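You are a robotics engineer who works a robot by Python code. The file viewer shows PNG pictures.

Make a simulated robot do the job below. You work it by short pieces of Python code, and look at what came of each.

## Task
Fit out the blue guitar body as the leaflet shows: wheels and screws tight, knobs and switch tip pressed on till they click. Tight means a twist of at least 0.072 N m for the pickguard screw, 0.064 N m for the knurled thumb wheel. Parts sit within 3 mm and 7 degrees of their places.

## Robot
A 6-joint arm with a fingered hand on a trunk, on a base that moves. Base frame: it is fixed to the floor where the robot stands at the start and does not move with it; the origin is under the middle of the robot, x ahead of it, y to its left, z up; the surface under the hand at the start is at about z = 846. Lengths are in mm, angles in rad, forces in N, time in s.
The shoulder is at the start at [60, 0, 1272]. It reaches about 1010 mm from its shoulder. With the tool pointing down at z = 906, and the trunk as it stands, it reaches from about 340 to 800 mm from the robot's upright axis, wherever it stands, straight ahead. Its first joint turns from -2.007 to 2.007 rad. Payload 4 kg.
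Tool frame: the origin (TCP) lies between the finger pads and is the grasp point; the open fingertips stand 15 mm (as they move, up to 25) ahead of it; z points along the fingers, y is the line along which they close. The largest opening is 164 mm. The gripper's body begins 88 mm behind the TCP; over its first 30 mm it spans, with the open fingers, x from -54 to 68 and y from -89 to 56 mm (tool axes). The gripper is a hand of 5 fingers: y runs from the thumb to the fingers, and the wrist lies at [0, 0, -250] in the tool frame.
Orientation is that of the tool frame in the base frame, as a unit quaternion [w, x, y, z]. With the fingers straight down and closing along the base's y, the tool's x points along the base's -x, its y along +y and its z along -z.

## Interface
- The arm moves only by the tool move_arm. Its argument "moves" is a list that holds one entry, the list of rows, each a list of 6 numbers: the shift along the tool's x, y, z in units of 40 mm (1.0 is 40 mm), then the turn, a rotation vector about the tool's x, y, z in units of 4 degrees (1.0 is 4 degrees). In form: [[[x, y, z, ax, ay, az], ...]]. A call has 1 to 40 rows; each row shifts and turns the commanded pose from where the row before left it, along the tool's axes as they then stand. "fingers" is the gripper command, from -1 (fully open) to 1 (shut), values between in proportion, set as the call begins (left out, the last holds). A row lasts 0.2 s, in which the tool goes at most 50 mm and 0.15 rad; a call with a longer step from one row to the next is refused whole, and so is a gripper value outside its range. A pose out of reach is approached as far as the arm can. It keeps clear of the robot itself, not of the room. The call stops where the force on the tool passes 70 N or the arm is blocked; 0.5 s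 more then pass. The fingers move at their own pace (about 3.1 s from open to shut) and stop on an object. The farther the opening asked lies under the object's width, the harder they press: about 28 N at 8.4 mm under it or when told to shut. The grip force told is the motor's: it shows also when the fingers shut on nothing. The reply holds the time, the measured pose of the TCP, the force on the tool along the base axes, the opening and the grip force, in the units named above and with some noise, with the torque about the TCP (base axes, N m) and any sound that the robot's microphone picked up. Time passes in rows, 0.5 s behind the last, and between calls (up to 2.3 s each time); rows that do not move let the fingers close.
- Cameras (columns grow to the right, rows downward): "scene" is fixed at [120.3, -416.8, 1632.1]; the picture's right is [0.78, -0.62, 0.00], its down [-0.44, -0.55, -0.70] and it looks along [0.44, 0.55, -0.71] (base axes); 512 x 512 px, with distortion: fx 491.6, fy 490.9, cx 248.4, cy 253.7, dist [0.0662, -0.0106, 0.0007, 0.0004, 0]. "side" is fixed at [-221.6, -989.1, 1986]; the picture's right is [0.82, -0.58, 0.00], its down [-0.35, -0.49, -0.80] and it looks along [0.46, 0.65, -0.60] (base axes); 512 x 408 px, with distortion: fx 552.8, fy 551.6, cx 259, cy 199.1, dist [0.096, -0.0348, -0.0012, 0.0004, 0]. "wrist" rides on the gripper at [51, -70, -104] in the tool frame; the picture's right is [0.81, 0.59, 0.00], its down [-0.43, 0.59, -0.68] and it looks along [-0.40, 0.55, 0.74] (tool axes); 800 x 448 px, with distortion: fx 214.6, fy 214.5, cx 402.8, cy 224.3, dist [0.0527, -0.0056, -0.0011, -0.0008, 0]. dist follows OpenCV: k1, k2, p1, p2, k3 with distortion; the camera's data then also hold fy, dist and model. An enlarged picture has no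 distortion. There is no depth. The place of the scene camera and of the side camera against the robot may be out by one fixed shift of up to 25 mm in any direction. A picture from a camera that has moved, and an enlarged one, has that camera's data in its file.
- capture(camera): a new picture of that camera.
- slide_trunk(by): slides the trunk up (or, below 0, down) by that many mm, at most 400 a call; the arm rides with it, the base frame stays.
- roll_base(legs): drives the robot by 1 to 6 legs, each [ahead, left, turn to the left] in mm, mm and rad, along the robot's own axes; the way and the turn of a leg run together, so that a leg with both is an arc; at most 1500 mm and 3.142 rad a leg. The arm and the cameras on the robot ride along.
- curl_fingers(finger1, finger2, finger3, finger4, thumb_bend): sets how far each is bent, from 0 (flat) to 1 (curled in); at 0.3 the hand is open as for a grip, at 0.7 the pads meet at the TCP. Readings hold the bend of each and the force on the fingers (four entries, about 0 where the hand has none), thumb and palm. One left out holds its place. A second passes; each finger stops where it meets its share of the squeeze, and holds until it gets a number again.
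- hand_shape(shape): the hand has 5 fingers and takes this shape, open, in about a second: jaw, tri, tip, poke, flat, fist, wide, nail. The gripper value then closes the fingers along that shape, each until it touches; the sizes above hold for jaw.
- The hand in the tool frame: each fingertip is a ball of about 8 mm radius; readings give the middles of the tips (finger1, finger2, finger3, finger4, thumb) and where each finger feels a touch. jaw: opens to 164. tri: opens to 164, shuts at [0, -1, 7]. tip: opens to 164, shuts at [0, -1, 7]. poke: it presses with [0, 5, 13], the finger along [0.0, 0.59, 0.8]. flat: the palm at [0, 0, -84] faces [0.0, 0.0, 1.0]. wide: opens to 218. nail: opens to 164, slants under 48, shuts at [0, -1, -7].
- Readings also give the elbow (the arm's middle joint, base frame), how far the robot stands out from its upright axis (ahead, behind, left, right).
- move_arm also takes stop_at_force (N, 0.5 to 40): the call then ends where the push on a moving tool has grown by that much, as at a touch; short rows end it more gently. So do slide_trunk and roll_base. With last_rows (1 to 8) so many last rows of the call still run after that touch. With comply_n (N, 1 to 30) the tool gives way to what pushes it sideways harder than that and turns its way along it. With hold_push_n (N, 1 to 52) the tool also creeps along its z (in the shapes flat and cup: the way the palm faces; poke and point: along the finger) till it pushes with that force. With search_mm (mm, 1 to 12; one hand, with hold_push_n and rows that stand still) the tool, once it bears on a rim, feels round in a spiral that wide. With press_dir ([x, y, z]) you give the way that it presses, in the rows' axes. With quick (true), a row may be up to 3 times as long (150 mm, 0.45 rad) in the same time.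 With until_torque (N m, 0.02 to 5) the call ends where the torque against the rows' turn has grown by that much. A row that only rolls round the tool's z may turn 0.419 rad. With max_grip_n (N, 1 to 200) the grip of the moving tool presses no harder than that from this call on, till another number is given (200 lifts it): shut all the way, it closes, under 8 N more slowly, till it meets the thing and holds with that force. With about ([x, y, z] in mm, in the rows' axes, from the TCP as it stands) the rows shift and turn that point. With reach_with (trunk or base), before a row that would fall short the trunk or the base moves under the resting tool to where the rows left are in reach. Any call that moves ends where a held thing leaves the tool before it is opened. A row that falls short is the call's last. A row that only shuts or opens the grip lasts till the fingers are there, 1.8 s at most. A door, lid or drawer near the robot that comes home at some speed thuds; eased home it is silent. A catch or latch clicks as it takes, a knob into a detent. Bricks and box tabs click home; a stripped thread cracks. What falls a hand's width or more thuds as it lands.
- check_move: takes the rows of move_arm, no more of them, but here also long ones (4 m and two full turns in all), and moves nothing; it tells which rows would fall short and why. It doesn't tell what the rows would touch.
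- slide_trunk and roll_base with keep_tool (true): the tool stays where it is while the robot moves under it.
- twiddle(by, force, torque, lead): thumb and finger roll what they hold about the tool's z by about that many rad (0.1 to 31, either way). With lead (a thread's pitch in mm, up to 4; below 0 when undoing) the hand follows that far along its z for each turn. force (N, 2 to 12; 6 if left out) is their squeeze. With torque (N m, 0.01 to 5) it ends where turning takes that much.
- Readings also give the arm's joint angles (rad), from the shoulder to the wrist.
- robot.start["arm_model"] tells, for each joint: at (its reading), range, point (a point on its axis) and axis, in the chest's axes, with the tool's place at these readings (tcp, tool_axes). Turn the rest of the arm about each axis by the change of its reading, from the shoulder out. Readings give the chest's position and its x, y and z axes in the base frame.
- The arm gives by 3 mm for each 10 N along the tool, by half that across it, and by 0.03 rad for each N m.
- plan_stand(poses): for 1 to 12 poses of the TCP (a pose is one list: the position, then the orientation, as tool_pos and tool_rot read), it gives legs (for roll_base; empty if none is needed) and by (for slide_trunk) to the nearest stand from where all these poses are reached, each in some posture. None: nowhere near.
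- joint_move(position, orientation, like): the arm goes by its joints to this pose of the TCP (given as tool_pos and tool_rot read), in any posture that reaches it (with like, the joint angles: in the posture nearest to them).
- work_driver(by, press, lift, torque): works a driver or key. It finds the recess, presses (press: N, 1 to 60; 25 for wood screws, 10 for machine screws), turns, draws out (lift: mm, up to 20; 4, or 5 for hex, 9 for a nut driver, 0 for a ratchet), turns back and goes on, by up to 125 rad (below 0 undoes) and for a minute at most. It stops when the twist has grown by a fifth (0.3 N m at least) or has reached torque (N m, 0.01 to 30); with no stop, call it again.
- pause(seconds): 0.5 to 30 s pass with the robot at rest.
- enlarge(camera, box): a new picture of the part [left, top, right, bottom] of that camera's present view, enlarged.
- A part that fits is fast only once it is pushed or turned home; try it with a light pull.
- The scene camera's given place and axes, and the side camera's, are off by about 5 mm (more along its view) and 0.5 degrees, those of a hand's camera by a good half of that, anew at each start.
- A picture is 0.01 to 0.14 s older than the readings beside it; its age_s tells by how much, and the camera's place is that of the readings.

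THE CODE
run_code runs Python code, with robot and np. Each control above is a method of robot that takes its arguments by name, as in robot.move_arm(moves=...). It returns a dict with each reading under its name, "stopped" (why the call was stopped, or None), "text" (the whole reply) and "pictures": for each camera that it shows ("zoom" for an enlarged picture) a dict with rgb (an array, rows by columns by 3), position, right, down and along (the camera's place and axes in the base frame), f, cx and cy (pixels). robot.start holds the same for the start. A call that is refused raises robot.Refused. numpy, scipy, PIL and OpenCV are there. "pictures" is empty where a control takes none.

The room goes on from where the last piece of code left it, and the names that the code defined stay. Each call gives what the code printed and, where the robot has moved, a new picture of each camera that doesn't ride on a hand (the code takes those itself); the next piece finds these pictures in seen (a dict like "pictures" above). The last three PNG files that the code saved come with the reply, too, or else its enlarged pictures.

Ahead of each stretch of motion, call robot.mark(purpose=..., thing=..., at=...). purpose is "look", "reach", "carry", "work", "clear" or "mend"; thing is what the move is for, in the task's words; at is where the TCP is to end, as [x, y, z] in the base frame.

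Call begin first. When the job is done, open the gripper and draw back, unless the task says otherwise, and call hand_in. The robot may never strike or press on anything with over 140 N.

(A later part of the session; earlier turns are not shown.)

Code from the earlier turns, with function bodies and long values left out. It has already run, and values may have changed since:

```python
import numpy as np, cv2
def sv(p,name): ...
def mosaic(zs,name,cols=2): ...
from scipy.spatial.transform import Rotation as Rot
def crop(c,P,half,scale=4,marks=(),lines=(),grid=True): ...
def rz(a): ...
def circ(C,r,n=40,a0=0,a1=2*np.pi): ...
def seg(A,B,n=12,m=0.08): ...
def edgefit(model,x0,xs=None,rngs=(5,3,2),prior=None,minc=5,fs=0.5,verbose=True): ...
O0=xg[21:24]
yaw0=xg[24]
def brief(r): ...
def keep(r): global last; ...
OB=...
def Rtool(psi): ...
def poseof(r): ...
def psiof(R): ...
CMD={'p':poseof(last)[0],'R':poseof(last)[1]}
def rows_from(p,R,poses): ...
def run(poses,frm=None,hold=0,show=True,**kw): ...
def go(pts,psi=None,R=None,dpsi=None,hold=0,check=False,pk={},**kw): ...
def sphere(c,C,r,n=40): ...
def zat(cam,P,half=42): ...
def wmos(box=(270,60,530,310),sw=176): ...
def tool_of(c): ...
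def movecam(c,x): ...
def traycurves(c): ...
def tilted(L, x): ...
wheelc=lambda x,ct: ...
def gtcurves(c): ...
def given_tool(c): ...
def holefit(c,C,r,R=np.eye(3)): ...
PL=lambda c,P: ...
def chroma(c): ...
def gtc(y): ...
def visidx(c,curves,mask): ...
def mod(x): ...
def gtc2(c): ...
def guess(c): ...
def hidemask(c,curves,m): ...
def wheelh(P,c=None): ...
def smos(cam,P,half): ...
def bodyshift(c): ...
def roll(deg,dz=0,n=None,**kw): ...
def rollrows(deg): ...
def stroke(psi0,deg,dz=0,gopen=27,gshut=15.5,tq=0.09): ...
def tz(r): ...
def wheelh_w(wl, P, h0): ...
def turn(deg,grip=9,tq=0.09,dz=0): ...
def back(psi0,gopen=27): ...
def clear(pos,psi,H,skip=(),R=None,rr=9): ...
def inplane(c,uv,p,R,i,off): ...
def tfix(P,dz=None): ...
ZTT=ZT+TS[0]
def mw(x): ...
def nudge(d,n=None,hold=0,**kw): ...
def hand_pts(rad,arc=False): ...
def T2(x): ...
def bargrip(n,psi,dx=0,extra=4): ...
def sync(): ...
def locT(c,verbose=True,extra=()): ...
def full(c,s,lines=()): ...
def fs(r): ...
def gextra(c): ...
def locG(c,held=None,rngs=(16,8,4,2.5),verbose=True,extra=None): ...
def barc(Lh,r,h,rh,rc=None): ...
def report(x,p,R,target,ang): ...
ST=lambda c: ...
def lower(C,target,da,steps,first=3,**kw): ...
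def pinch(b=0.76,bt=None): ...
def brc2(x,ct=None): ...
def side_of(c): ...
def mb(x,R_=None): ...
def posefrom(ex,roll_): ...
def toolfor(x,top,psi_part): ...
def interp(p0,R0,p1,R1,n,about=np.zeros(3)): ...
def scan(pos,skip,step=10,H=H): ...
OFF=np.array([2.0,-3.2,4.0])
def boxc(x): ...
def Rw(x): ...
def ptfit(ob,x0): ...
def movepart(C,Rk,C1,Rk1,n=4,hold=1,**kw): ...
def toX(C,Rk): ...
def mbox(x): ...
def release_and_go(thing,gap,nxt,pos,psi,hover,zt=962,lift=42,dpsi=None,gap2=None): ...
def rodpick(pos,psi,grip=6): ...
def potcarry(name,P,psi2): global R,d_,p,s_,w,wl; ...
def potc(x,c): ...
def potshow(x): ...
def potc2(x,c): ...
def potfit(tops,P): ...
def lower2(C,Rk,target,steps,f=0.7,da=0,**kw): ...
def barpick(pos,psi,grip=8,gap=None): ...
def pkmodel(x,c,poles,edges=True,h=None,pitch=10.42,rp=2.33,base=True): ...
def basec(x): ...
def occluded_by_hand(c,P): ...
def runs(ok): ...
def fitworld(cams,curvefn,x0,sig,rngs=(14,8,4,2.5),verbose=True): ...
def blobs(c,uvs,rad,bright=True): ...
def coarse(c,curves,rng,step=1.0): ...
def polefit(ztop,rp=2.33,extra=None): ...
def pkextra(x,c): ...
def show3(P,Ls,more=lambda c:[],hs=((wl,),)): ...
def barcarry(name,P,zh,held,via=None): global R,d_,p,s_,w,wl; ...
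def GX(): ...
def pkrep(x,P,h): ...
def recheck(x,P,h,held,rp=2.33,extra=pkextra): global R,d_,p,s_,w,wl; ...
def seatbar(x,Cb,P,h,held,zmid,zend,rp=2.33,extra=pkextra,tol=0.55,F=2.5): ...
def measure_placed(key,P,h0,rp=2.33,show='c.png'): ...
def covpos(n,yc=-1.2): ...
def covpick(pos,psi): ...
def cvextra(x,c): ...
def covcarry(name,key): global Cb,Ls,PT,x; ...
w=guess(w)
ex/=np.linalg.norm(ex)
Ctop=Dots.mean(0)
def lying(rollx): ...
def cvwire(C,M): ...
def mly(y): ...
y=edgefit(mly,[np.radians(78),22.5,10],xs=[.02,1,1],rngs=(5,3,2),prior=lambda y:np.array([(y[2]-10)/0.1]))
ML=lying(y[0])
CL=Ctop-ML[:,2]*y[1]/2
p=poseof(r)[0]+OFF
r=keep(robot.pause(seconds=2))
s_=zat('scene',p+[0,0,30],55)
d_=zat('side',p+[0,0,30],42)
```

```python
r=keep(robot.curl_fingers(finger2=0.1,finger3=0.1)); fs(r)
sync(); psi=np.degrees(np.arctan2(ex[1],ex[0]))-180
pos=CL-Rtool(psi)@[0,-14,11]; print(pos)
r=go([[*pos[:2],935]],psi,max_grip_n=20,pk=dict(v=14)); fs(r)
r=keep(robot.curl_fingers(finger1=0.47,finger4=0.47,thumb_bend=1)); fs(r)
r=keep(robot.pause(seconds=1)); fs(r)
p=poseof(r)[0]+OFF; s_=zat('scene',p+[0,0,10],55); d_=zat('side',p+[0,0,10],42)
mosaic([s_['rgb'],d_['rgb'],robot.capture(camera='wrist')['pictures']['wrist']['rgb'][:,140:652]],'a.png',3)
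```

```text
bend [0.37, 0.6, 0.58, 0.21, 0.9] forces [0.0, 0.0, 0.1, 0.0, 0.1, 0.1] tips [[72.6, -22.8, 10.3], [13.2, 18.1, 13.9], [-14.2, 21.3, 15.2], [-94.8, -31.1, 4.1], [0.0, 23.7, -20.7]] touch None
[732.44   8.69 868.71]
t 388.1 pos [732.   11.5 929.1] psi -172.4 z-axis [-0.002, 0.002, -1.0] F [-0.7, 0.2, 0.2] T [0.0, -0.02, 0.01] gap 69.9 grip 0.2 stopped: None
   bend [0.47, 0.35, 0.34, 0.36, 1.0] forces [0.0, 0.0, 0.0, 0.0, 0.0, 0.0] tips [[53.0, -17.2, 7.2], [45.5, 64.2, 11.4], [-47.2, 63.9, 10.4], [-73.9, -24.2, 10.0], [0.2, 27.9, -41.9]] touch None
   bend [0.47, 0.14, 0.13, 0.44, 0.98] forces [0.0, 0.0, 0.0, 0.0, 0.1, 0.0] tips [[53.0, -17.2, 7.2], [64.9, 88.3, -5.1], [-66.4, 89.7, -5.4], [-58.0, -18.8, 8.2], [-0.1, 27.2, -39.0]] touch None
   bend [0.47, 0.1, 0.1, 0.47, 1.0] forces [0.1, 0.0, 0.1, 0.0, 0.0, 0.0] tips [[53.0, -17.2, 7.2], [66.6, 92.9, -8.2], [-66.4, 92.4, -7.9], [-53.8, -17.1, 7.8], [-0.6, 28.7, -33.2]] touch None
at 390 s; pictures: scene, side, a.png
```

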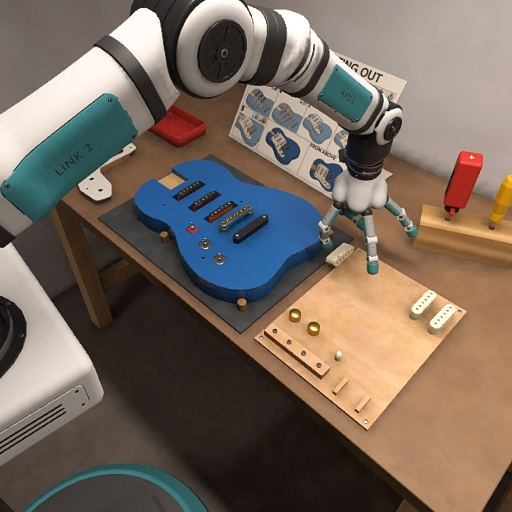

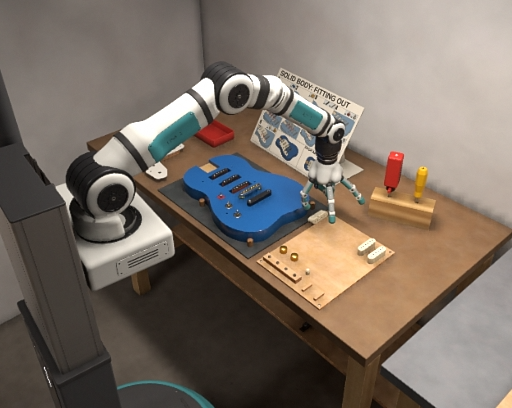

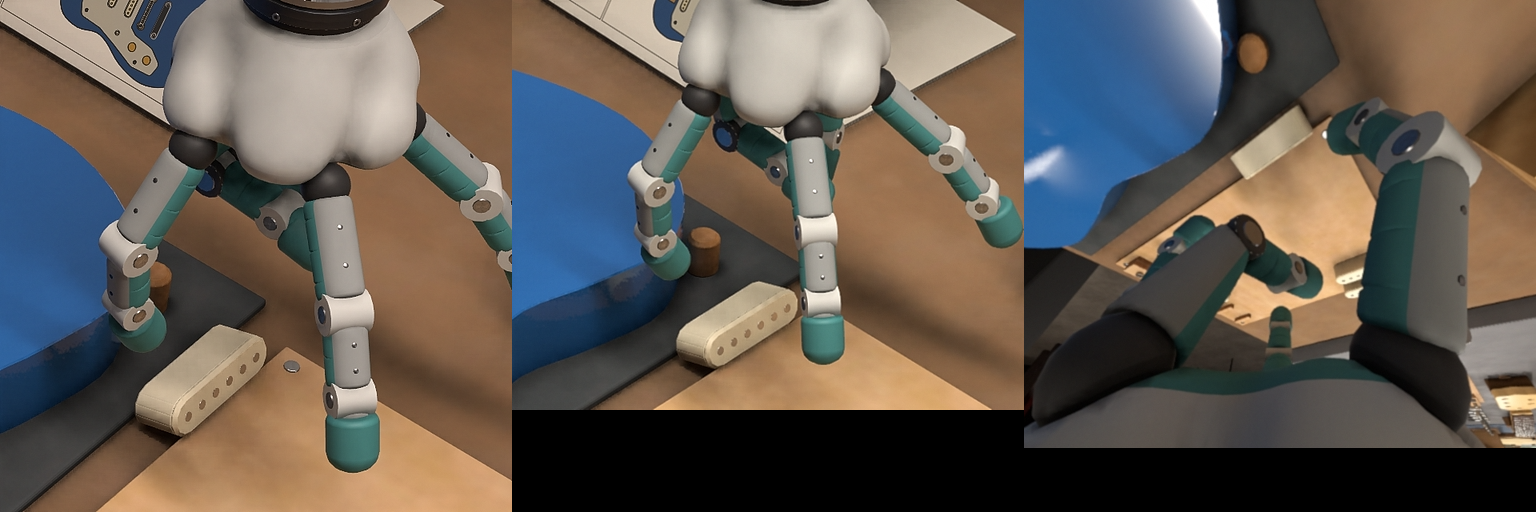

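```python
CP=np.array([0,-13.6,7.8])
def Rtilt(psi,beta): return Rtool(psi)@Rot.from_rotvec([np.radians(beta),0,0]).as_matrix()
print('wrist side for +50',-Rtilt(psi,50)[:,2], 'for -50',-Rtilt(psi,-50)[:,2])
sg=1 if -Rtilt(psi,50)[1,2]>0 else -1
Rp=Rtilt(psi,-3*sg); pos=CL-Rp@CP; Rr_=Rtilt(psi,55*sg); CR=np.array([660,-112,ZTT+13.9]); posr=CR-Rr_@CP
print(robot.check_move(moves=[rows_from(CMD['p'],CMD['R'],[(pos,Rp),(pos+[0,0,30],Rp)]+interp(pos+[0,0,30],Rp,posr+[0,0,15],Rr_,12,CP)+[(posr,Rr_)])])['text'])
w=guess(wmos((250,30,550,330))); p,R=tool_of(w)
def cvfit_lying(c):
    f=lambda y:[(c,l+y) for l in [l@ML.T+Ctop for l in [circ([(j-2.5)*10.42,0,0],2.2,12) for j in range(6)]]]
    return f
L=cvwire(Ctop,ML); sv(crop(w,CL,(330,250),1.2,lines=L),'a.png'); print(p,pos)
```

```text
wrist side for +50 [ 0.1  -0.76  0.64] for -50 [-0.1   0.76  0.64]
every row is in reach
fingertips at the last pose, as now bent (base frame): [[711.0, -100.0, 858.0], [732.0, -149.0, 956.0], [599.0, -165.0, 955.0], [606.0, -114.0, 857.0], [658.0, -100.0, 918.0]]
[733.7    8.27 933.89] [732.44   8.7  864.79]
at 390 s; pictures: scene, side, a.png
```

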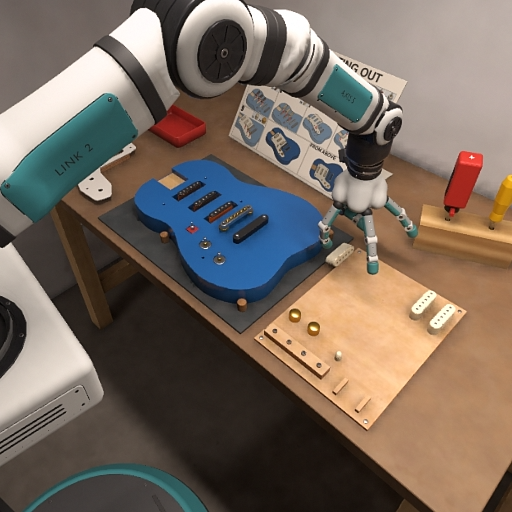

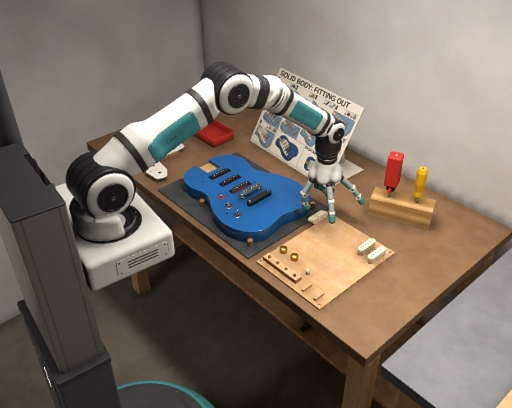

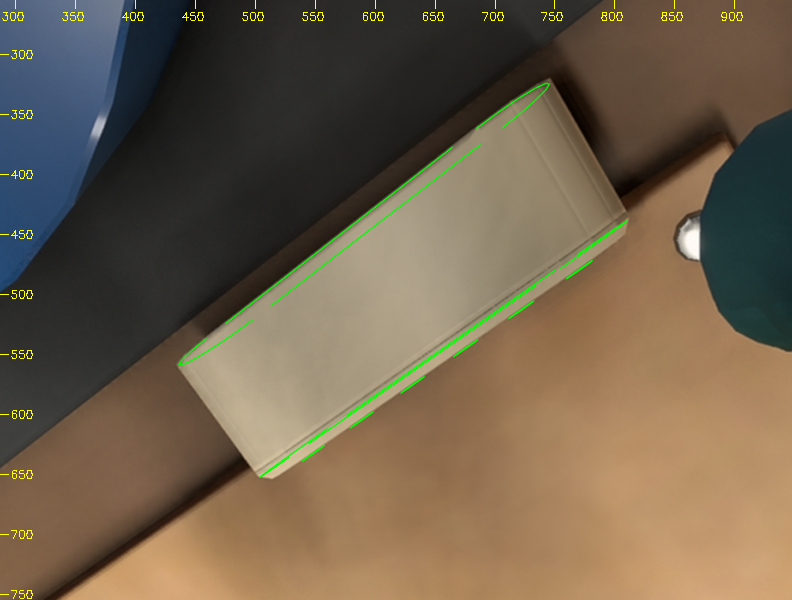

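```python
CMD['p'],CMD['R']=p.copy(),poseof(last)[1]
r=go([pos+[0,0,25],pos],R=Rp,stop_at_force=3,pk=dict(v=14,blend=10,vend=3,turn=(0,0.6))); fs(r)
w=guess(wmos((250,30,550,330))); p,R=tool_of(w); tips=np.array(last['fingertips'])@R.T+p; print(p-pos,(tips[[0,3]]-CL)@ML)
s_=zat('scene',CL); d_=zat('side',CL)
mosaic([crop(w,CL,(420,300),0.8,lines=L+[sphere(w,t,8) for t in tips[[0,3]]]),crop(s_,CL,(160,120),2,lines=[sphere(s_,t,8) for t in tips[[0,3]]])],'a.png')
```

```text
t 393.5 pos [731.  12. 860.] psi -172.5 z-axis [-0.006, 0.054, -0.999] F [0.1, 0.1, 0.0] T [0.01, -0.01, -0.02] gap 65.4 grip 0.0 stopped: None
   bend [0.47, 0.1, 0.1, 0.47, 1.0] forces [0.0, 0.1, 0.1, 0.1, 0.0, 0.1] tips [[53.0, -17.2, 7.2], [66.6, 92.9, -8.2], [-66.4, 92.4, -7.9], [-51.8, -17.3, 6.5], [-0.6, 28.7, -33.2]] touch None
[ 0.28  0.34 -0.27] [[ 53.28   2.02  -3.57]
 [-51.52   2.17  -3.28]]
at 394 s; pictures: scene, side, a.png
```

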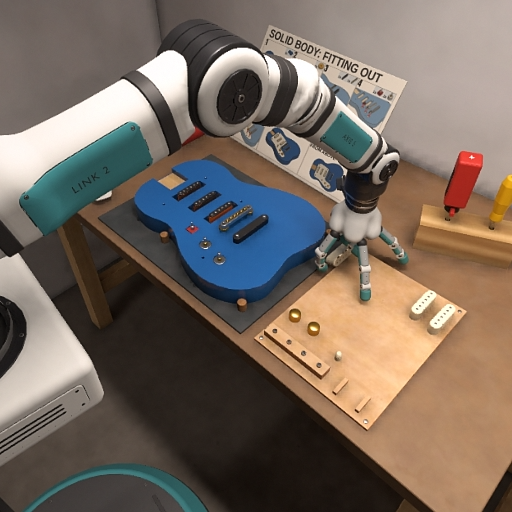

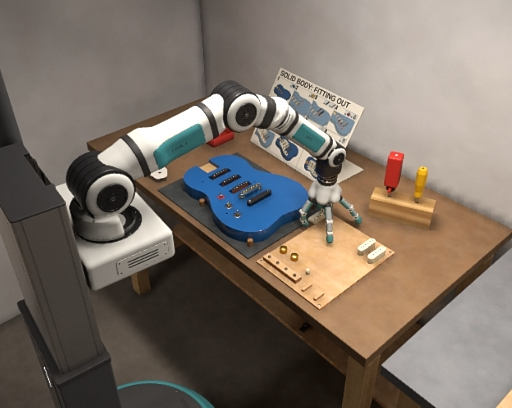

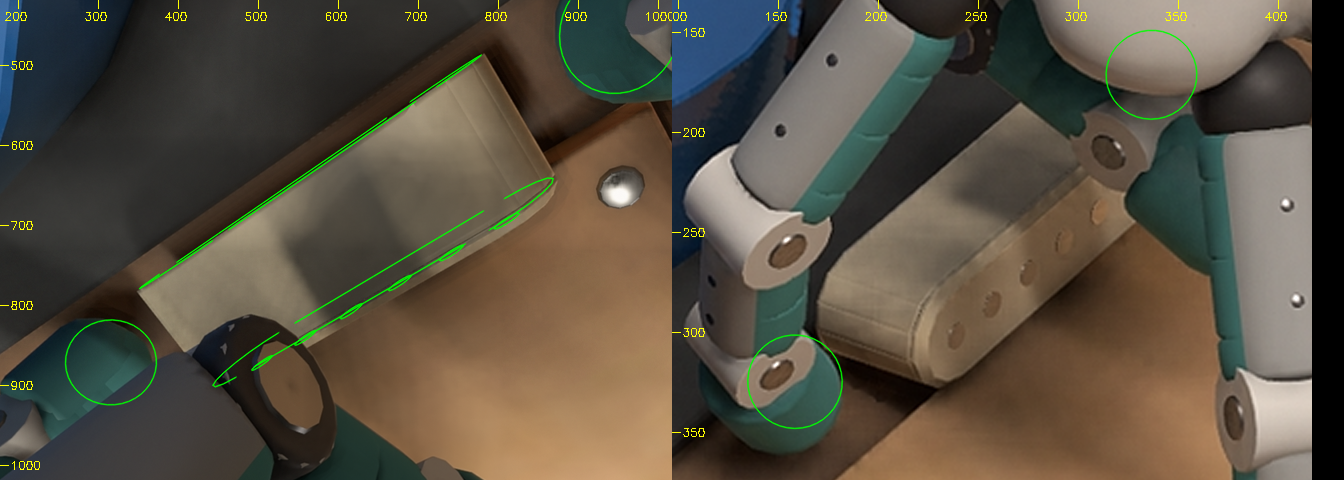

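```python
r=keep(robot.curl_fingers(finger1=0.58,finger4=0.58)); brief(r); fs(r)
if min(r['finger forces'][0],r['finger forces'][3])<2: r=keep(robot.pause(seconds=0.8)); brief(r); fs(r)
w=guess(wmos((250,30,550,330))); p,R=tool_of(w); s_=zat('scene',CL)
mosaic([crop(w,CL,(420,300),0.8,lines=L),crop(s_,CL,(160,120),2)],'a.png')
```

```text
t 394.5 pos [730.5  11.9 860.6] psi -172.5 z-axis [-0.006, 0.054, -0.999] F [0.3, 1.2, 1.3] T [0.01, -0.04, 0.01] gap 56.8 grip 4.3 stopped: None
   bend [0.52, 0.1, 0.1, 0.52, 1.0] forces [4.5, 0.0, 0.1, 4.5, 0.0, 0.1] tips [[41.7, -12.3, 8.3], [66.6, 92.9, -8.2], [-66.4, 92.4, -7.9], [-41.2, -13.1, 8.5], [-0.6, 28.7, -33.2]] touch [[36.1, -12.8, 10.0], None, None, [-35.6, -12.6, 8.7], None]
at 395 s; pictures: scene, side, a.png
```

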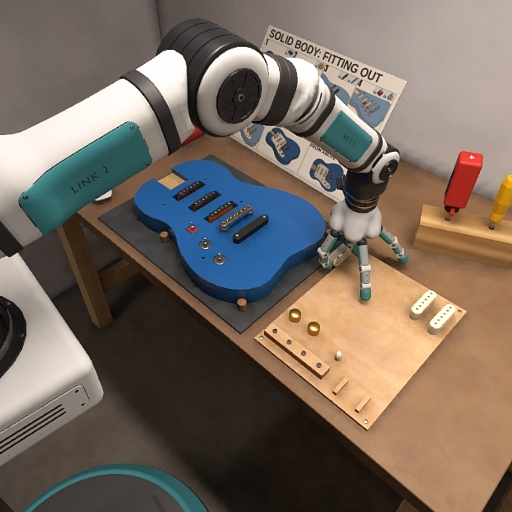

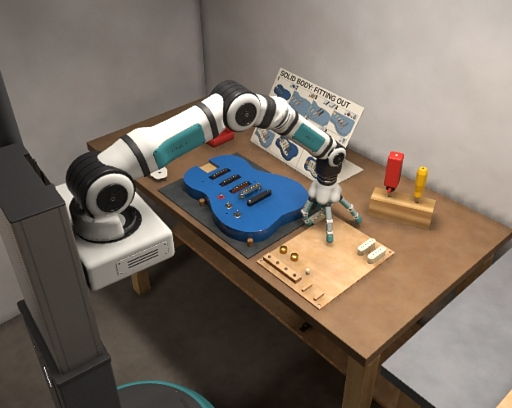

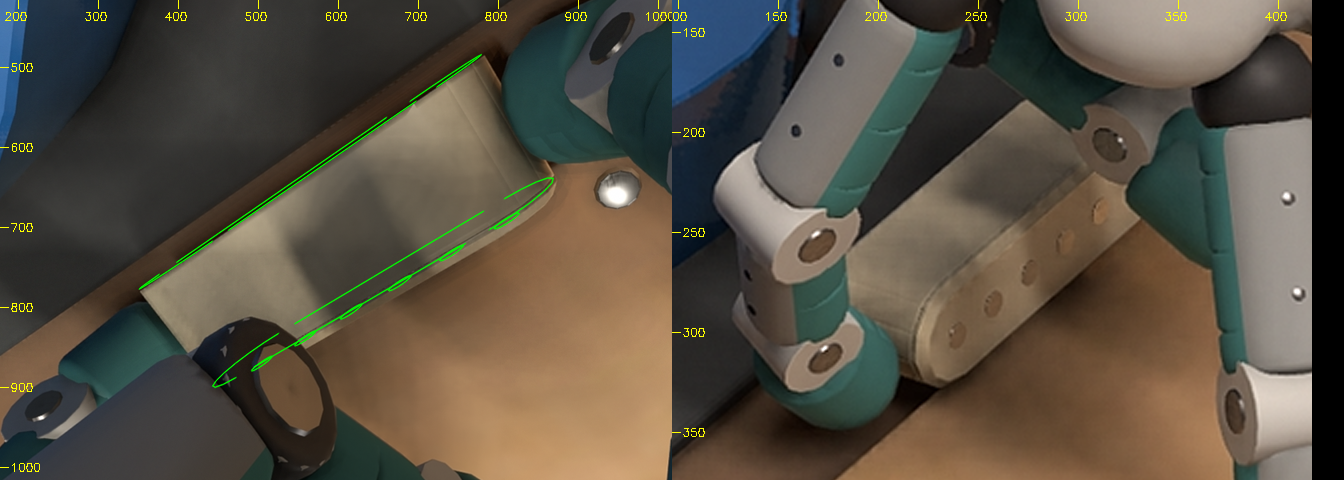

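```python
import inspect
from PIL import Image
a=robot.capture(camera='scene')['pictures']['scene']; b=robot.capture(camera='wrist')['pictures']['wrist']
Image.fromarray(a['rgb']).resize((1024,1024),Image.LANCZOS).save('a.png'); Image.fromarray(b['rgb']).resize((1600,896),Image.LANCZOS).save('b.png')
s_=zat('scene',np.array([700,-50,860.]),60)
Image.fromarray(s_['rgb']).save('c.png'); print(s_['rgb'].shape)
```

```text
(512, 512, 3)
at 395 s; pictures: a.png, b.png, c.png
```

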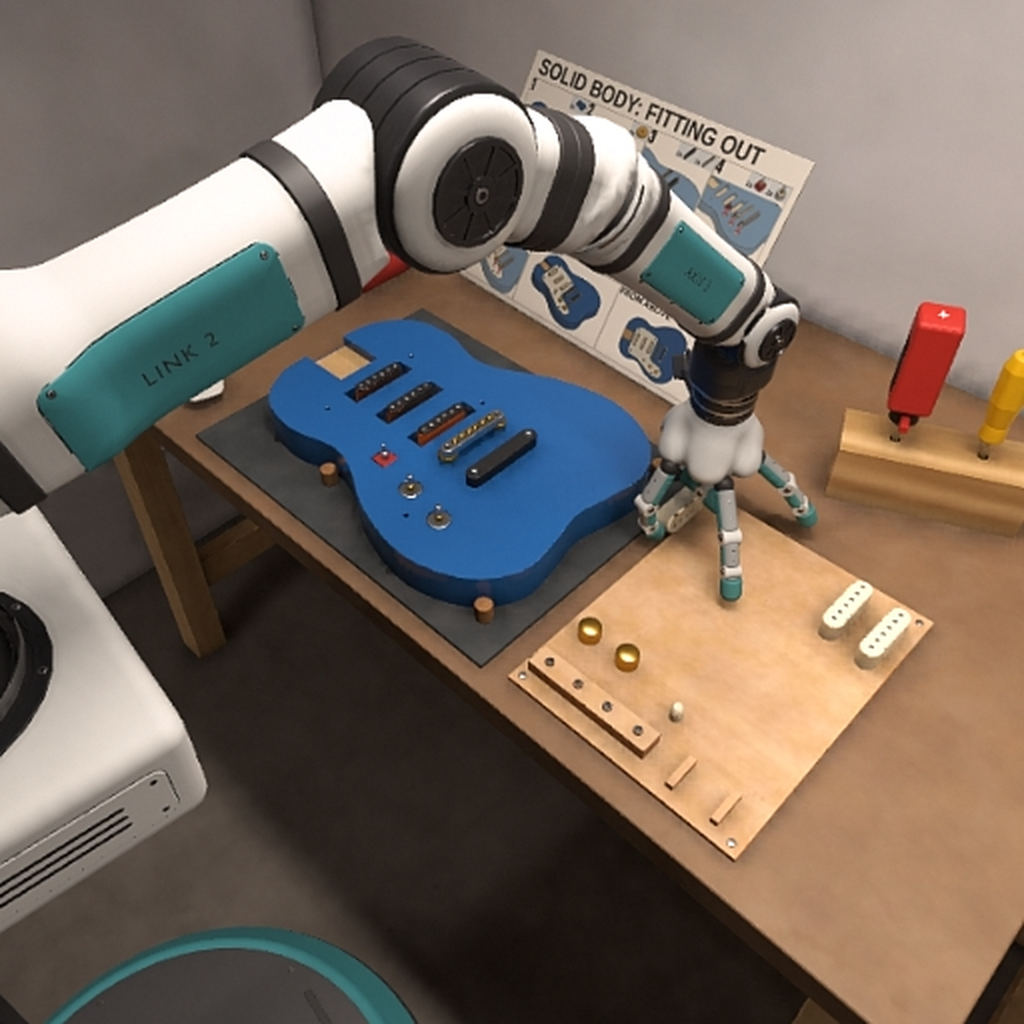

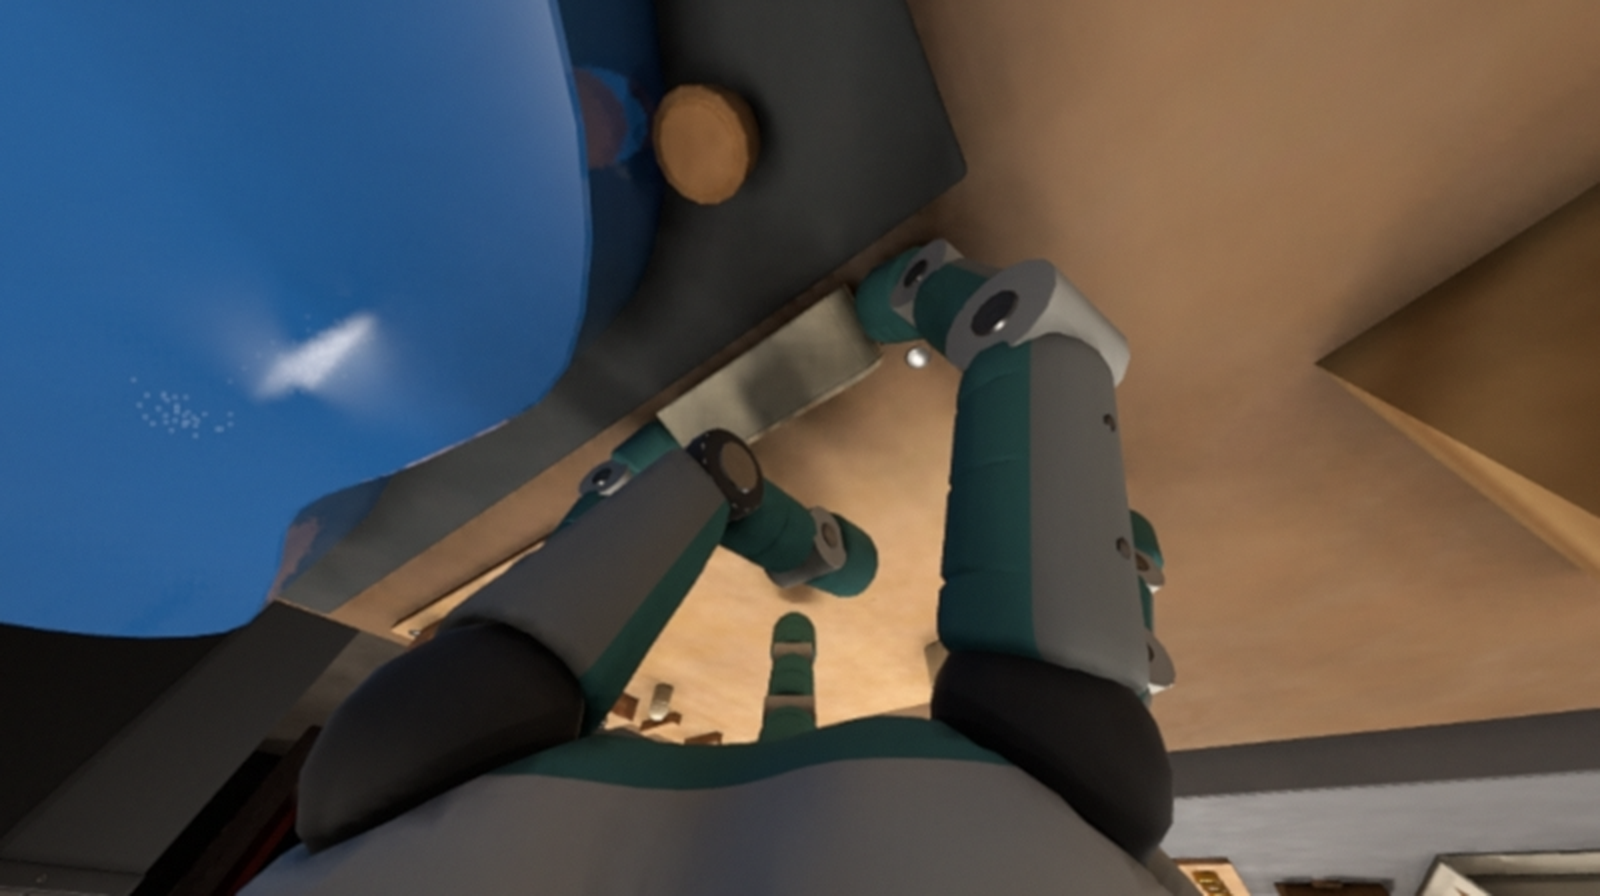

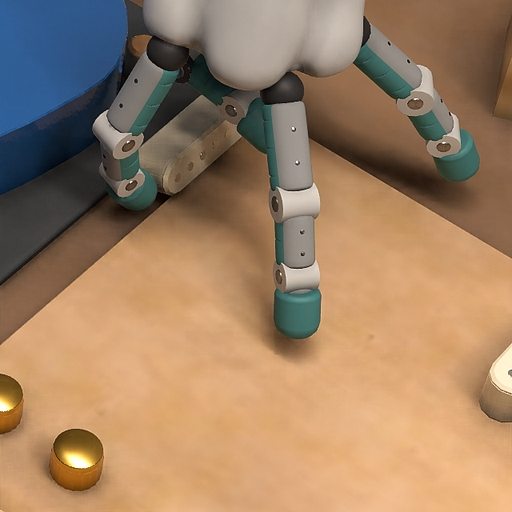

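```python
robot.mark(purpose='mend',thing='fallen pickup cover',at=list(posr))
r=run([(pos+[0,0,d],Rp) for d in (3,9,17,26)]); fs(r)
s_=zat('scene',np.array([720,0,875.]),45); b=robot.capture(camera='wrist')['pictures']['wrist']
mosaic([s_['rgb'],b['rgb']],'a.png',2)
```

```text
t 395.7 pos [729.8  11.9 886.6] psi -172.5 z-axis [-0.006, 0.054, -0.999] F [-0.1, 1.0, -0.2] T [0.01, -0.01, 0.02] gap 56.2 grip 4.4 stopped: None
   bend [0.52, 0.1, 0.1, 0.53, 1.0] forces [4.2, 0.0, 0.0, 4.2, 0.0, 0.0] tips [[41.7, -12.3, 8.3], [66.6, 92.9, -8.2], [-66.4, 92.4, -7.9], [-41.5, -12.6, 8.1], [-0.6, 28.7, -33.2]] touch [[35.7, -12.2, 10.1], None, None, [-35.9, -11.9, 8.3], None]
at 396 s; pictures: scene, side, a.png
```

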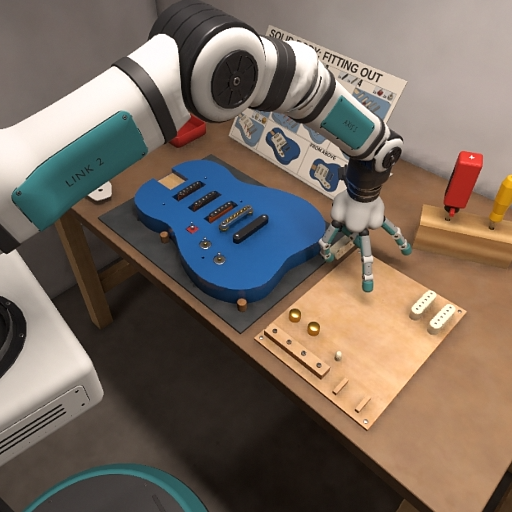

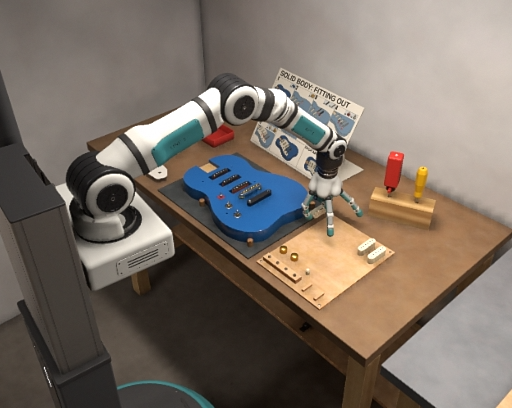

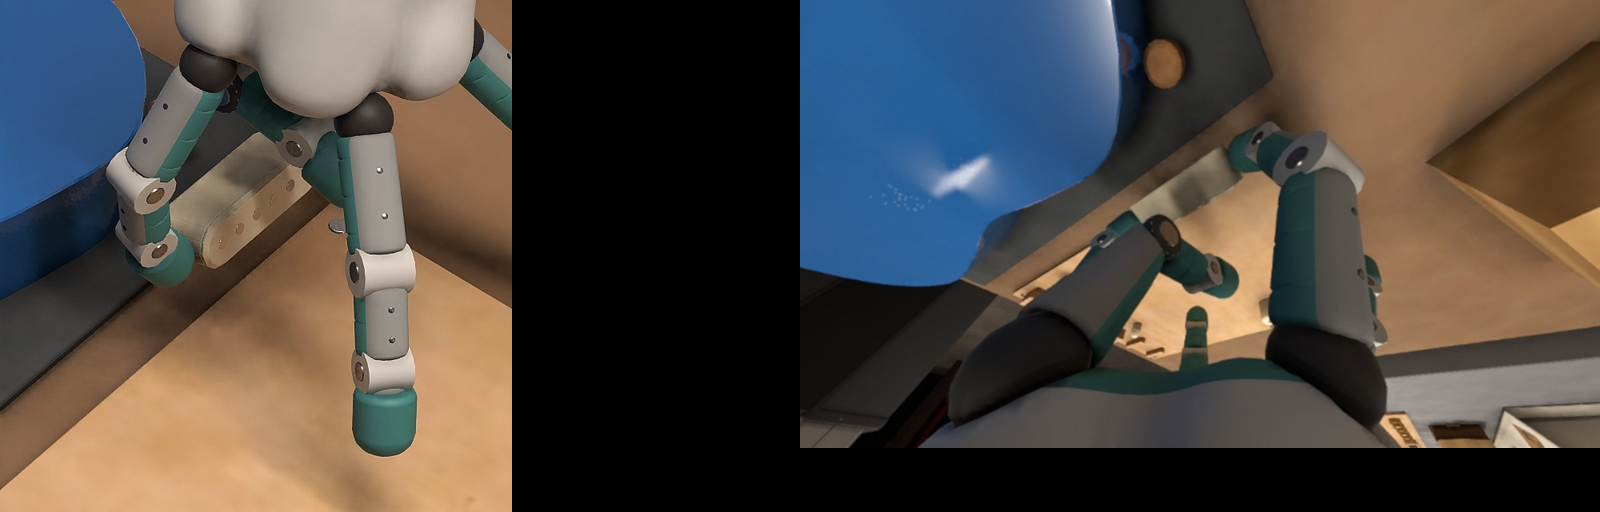

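```python
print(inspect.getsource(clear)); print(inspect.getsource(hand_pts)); print(OB.keys() if isinstance(OB,dict) else OB)
for yy in (-112,-135):
    pr_=np.array([660,yy,ZTT+13.9])-Rr_@CP
    for t_ in ([51,-70,-104],[51,-95,-104],[51,-95,-135],[0,-60,-135],[0,-45,-250],[0,-60,-88]):
        q=pr_+Rr_@t_; print(yy,t_,q,(q-O0[:3] if len(O0)==3 else np.r_[q[:2]-O0,0])@rz(yaw0))
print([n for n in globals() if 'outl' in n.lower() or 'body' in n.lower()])
```

```text
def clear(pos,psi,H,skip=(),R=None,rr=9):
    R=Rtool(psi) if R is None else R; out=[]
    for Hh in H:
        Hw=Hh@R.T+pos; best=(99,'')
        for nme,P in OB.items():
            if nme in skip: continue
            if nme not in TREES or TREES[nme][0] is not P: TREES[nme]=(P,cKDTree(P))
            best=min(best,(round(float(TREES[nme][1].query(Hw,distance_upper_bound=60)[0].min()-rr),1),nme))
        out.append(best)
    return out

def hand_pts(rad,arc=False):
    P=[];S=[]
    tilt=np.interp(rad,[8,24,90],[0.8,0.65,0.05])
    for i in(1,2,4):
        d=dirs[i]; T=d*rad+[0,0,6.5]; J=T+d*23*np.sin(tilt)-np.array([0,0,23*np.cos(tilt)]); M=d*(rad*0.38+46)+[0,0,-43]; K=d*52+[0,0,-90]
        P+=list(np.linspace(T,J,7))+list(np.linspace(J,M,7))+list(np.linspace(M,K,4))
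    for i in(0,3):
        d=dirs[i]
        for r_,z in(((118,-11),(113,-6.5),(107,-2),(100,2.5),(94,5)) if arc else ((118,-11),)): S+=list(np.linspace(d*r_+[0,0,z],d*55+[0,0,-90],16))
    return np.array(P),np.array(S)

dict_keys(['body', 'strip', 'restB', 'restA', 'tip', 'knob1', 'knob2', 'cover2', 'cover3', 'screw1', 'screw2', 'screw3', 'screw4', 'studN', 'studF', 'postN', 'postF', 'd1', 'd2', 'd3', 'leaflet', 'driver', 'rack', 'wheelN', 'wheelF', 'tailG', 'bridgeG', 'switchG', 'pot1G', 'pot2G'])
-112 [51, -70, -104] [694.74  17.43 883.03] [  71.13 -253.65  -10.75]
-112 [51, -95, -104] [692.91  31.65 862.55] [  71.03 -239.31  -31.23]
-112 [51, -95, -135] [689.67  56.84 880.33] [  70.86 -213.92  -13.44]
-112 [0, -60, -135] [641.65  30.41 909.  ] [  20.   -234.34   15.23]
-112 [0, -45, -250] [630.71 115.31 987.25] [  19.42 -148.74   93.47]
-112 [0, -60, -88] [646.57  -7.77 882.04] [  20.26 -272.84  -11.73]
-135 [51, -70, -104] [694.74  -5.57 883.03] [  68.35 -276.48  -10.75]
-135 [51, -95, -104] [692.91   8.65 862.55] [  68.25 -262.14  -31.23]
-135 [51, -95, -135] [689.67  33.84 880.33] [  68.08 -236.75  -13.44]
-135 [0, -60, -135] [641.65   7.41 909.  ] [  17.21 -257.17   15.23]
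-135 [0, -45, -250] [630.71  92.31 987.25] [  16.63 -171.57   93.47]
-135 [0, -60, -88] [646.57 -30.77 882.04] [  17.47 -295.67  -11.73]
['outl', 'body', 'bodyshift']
at 396 s; pictures: none, as the robot has not moved
```

```python
Rr_=Rtilt(psiof(Rp),48*sg); CR=np.array([660,-128,ZTT+14.6]); posr=CR-Rr_@CP
robot.mark(purpose='mend',thing='fallen pickup cover',at=list(posr))
ps=interp(CMD['p'],Rp,posr+[0,0,12],Rr_,12,CP)
c=robot.check_move(moves=[rows_from(CMD['p'],CMD['R'],ps)]); print(c['text'])
r=run(ps,hold=1); fs(r)
s_=zat('scene',CR+[0,0,15],45); d_=zat('side',CR+[0,0,15],45); b=robot.capture(camera='wrist')['pictures']['wrist']
mosaic([s_['rgb'],d_['rgb'],b['rgb']],'a.png',2)
```

```text
every row is in reach
fingertips at the last pose, as now bent (base frame): [[699.0, -120.0, 874.0], [731.0, -176.0, 964.0], [598.0, -192.0, 963.0], [617.0, -131.0, 875.0], [657.0, -123.0, 933.0]]
t 398.6 pos [ 656.4 -128.1  888.9] psi -172.9 z-axis [0.1, -0.738, -0.667] F [-0.1, -0.3, 0.2] T [0.02, -0.01, -0.02] gap 56.2 grip 4.2 stopped: None
   bend [0.52, 0.1, 0.1, 0.53, 1.0] forces [4.1, 0.0, 0.0, 4.0, 0.0, 0.0] tips [[42.4, -12.3, 8.3], [67.3, 92.8, -8.3], [-66.4, 92.4, -7.9], [-41.5, -12.6, 8.1], [-0.6, 28.7, -33.2]] touch [[36.0, -11.9, 9.8], None, None, [-35.7, -11.8, 9.2], None]
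at 399 s; pictures: scene, side, a.png
```

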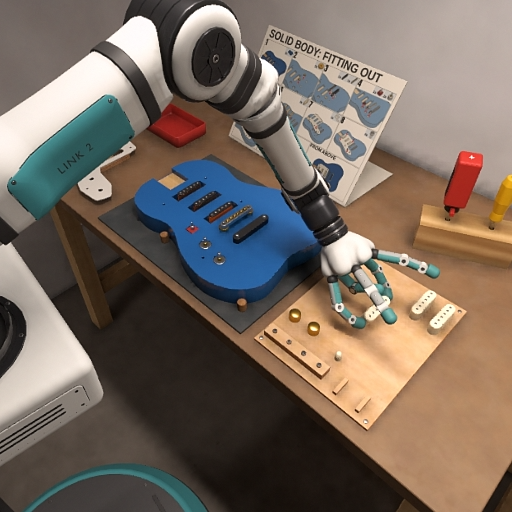

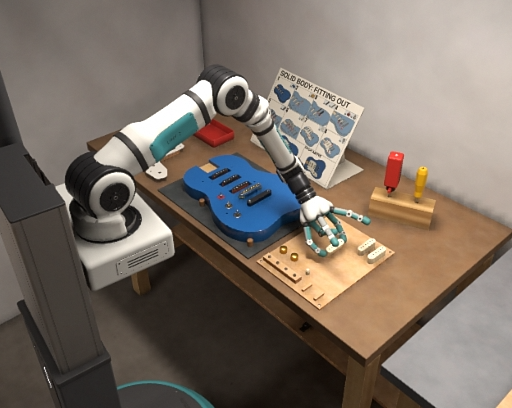

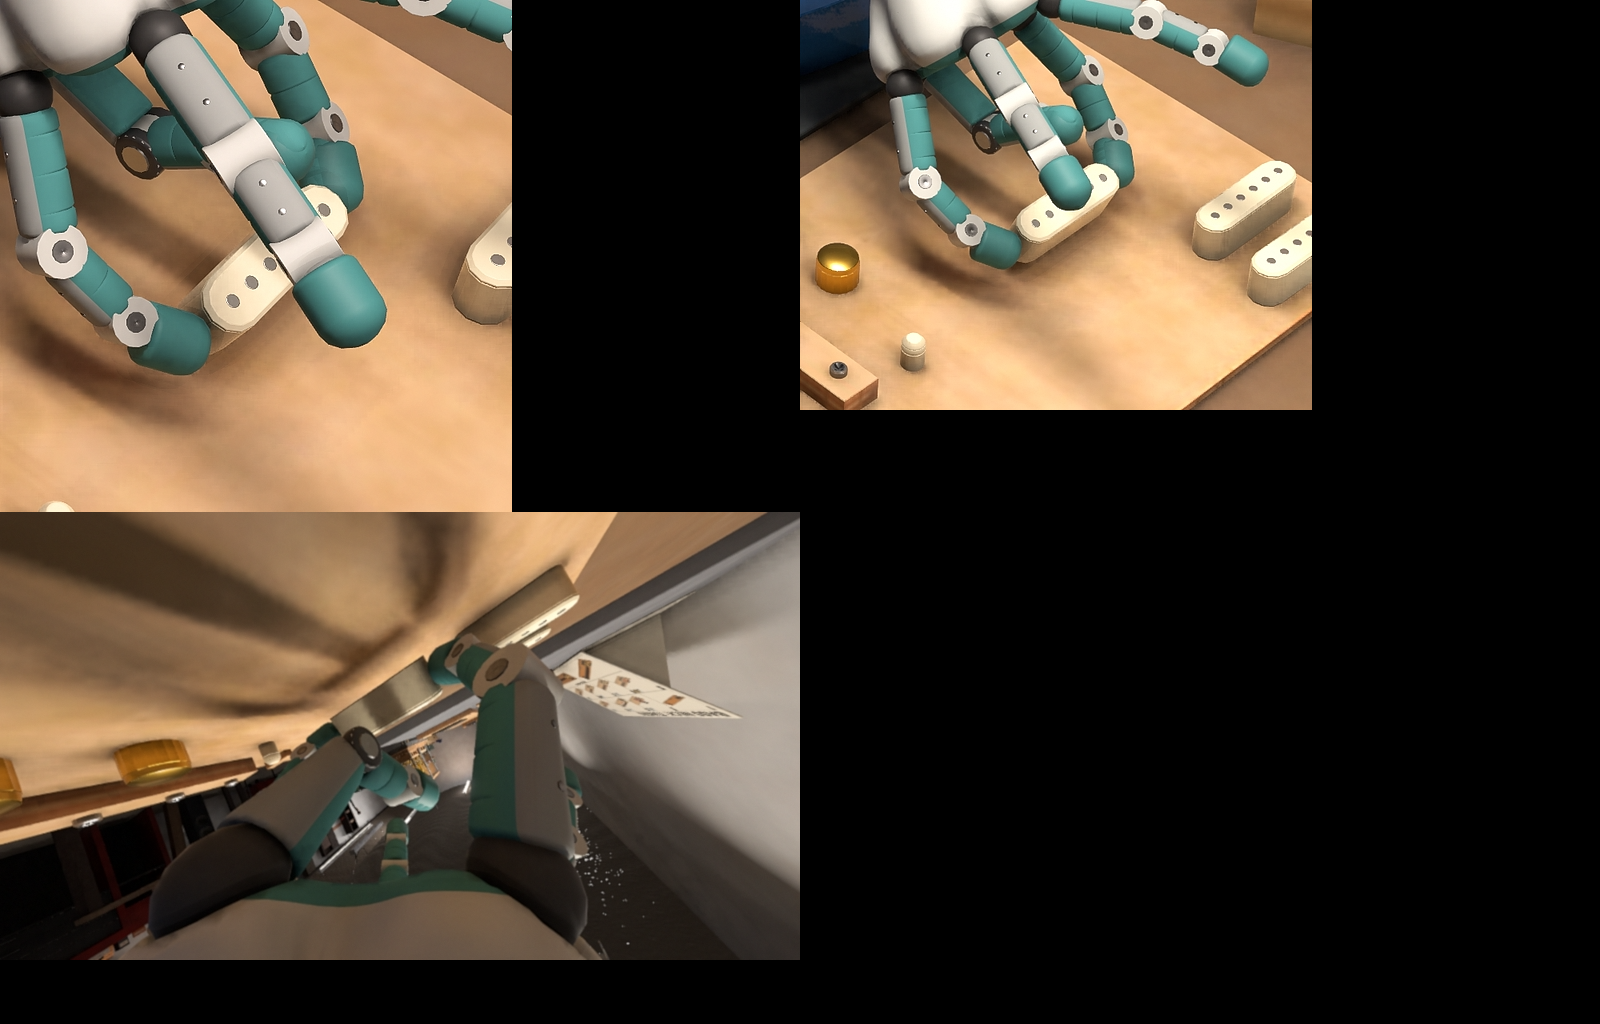

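```python
r=run([(posr+[0,0,d],Rr_) for d in (8,5,3,1.5,0,-1,-2,-3)],stop_at_force=1.5); fs(r)
s_=zat('scene',CR+[0,0,5],35); d_=zat('side',CR+[0,0,5],30); b=robot.capture(camera='wrist')['pictures']['wrist']
mosaic([s_['rgb'],d_['rgb'],b['rgb']],'a.png',2)
```

```text
t 401.0 pos [ 658.  -128.4  875. ] psi -172.9 z-axis [0.1, -0.738, -0.667] F [0.3, 0.3, 1.2] T [0.0, -0.02, 0.02] gap 56.2 grip 4.5 stopped: stopped in row 8: the force on the tool changed by as much as was asked; the commanded pose now lies on the row's line, as far along as the tool got
   bend [0.53, 0.1, 0.1, 0.53, 1.0] forces [4.5, 0.1, 0.0, 4.2, 0.0, 0.1] tips [[40.7, -11.5, 7.7], [67.3, 92.8, -8.3], [-66.4, 92.4, -7.9], [-41.5, -12.6, 8.1], [-0.6, 28.7, -33.2]] touch [[36.0, -10.3, 9.9], None, None, [-36.2, -11.6, 9.3], None]
at 401 s; pictures: scene, side, a.png
```

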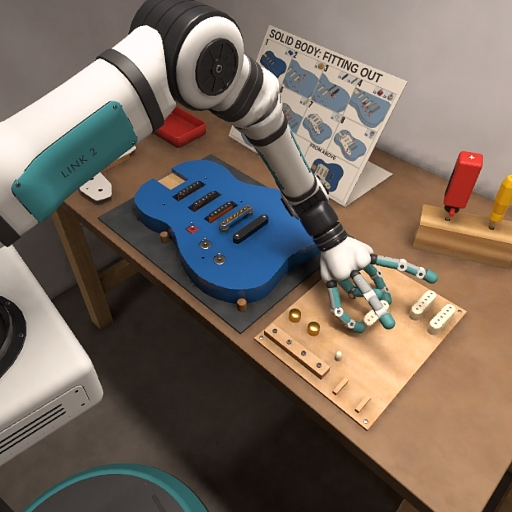

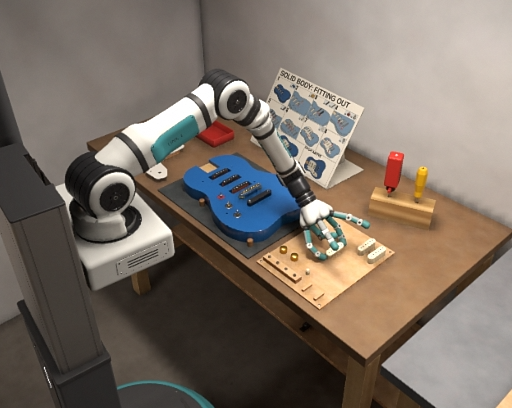

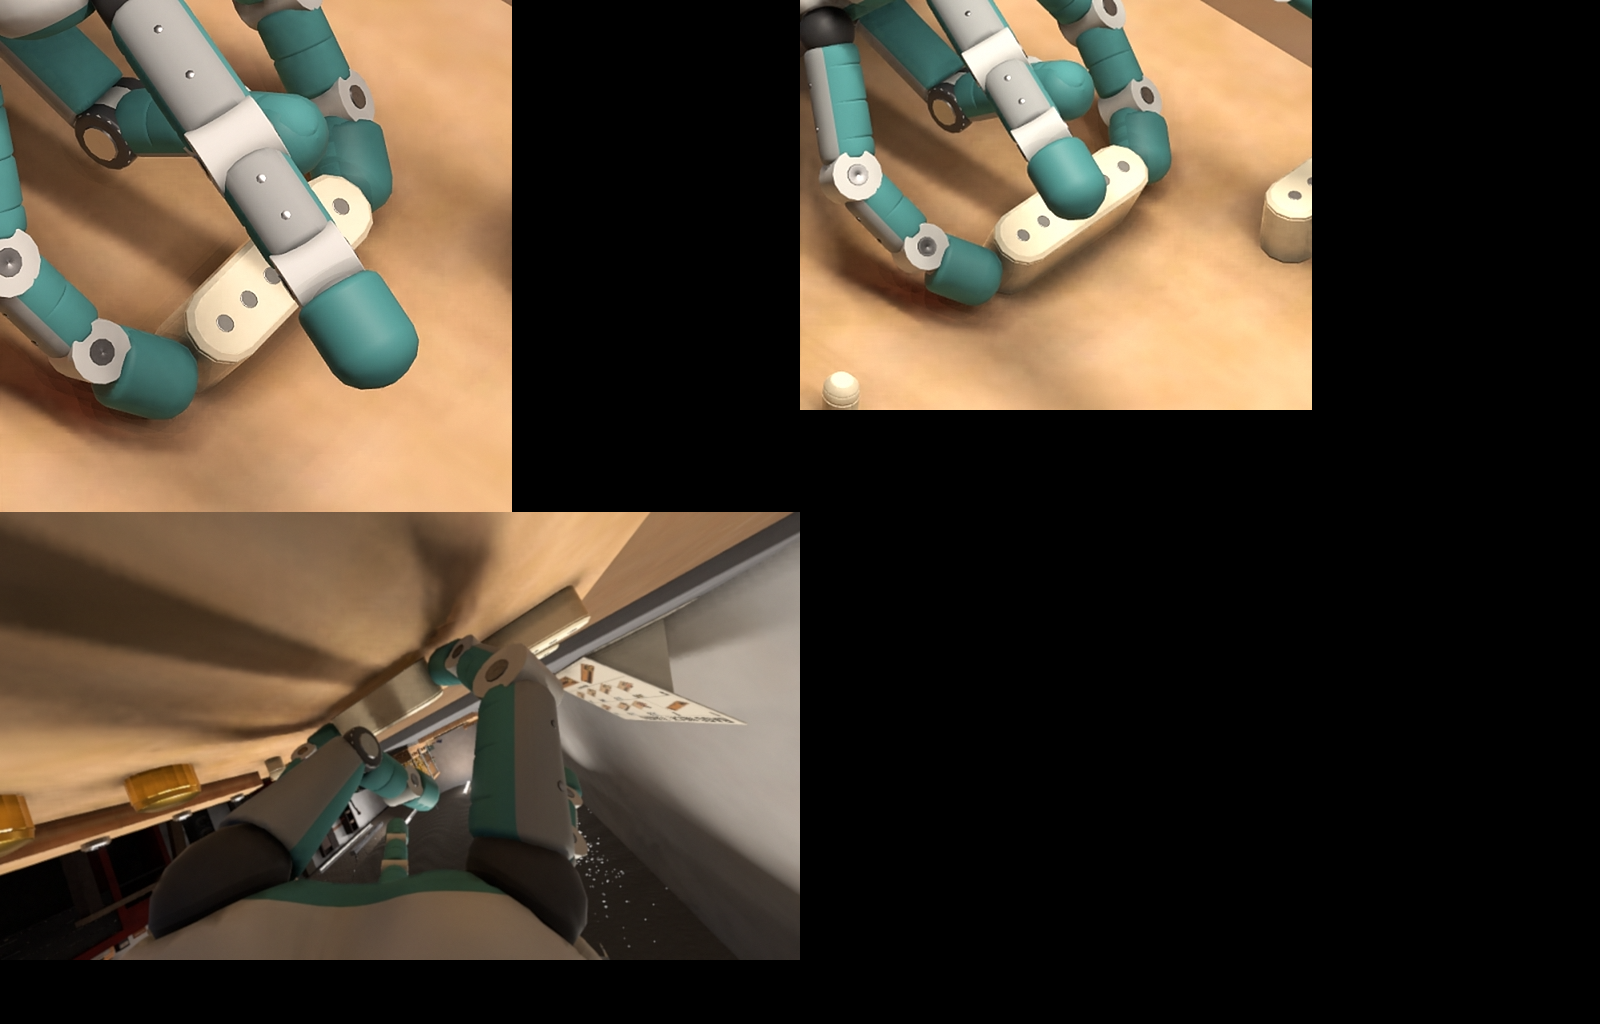

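```python
r=keep(robot.curl_fingers(finger1=0.485,finger4=0.49)); brief(r); fs(r); print(r['text'][-300:])
s_=zat('scene',CR+[0,0,5],35); d_=zat('side',CR+[0,0,5],30); b=robot.capture(camera='wrist')['pictures']['wrist']
mosaic([s_['rgb'],d_['rgb'],b['rgb']],'a.png',2)
```

```text
t 401.8 pos [ 657.9 -128.6  874.9] psi -173.2 z-axis [0.097, -0.738, -0.668] F [-0.5, 0.3, 0.5] T [-0.01, 0.03, 0.0] gap 63.7 grip 0.0 stopped: None
   bend [0.48, 0.1, 0.1, 0.49, 1.0] forces [0.0, 0.1, 0.0, 0.0, 0.0, 0.0] tips [[51.4, -15.5, 6.7], [67.3, 92.8, -8.3], [-66.4, 92.4, -7.9], [-49.5, -14.5, 6.4], [-0.6, 28.7, -33.2]] touch None
0.0, 1.457, -1.178, 0.935, 2.487]
elbow: [396.3, 34.2, 1374.8]
trunk travel left (down, up): [-800.0, 190.0]
robot x, y, heading: [2.3, -2.3, 0.001]
stands out: [744.0, 308.0, 308.0, 308.0]
chest position: [2.4, 1.1, 1270.7]
chest axes: [[1.0, 0.0, -0.0022], [0.0, 1.0, -0.001], [0.0022, 0.001, 1.0]]
at 402 s; pictures: scene, side, a.png
```

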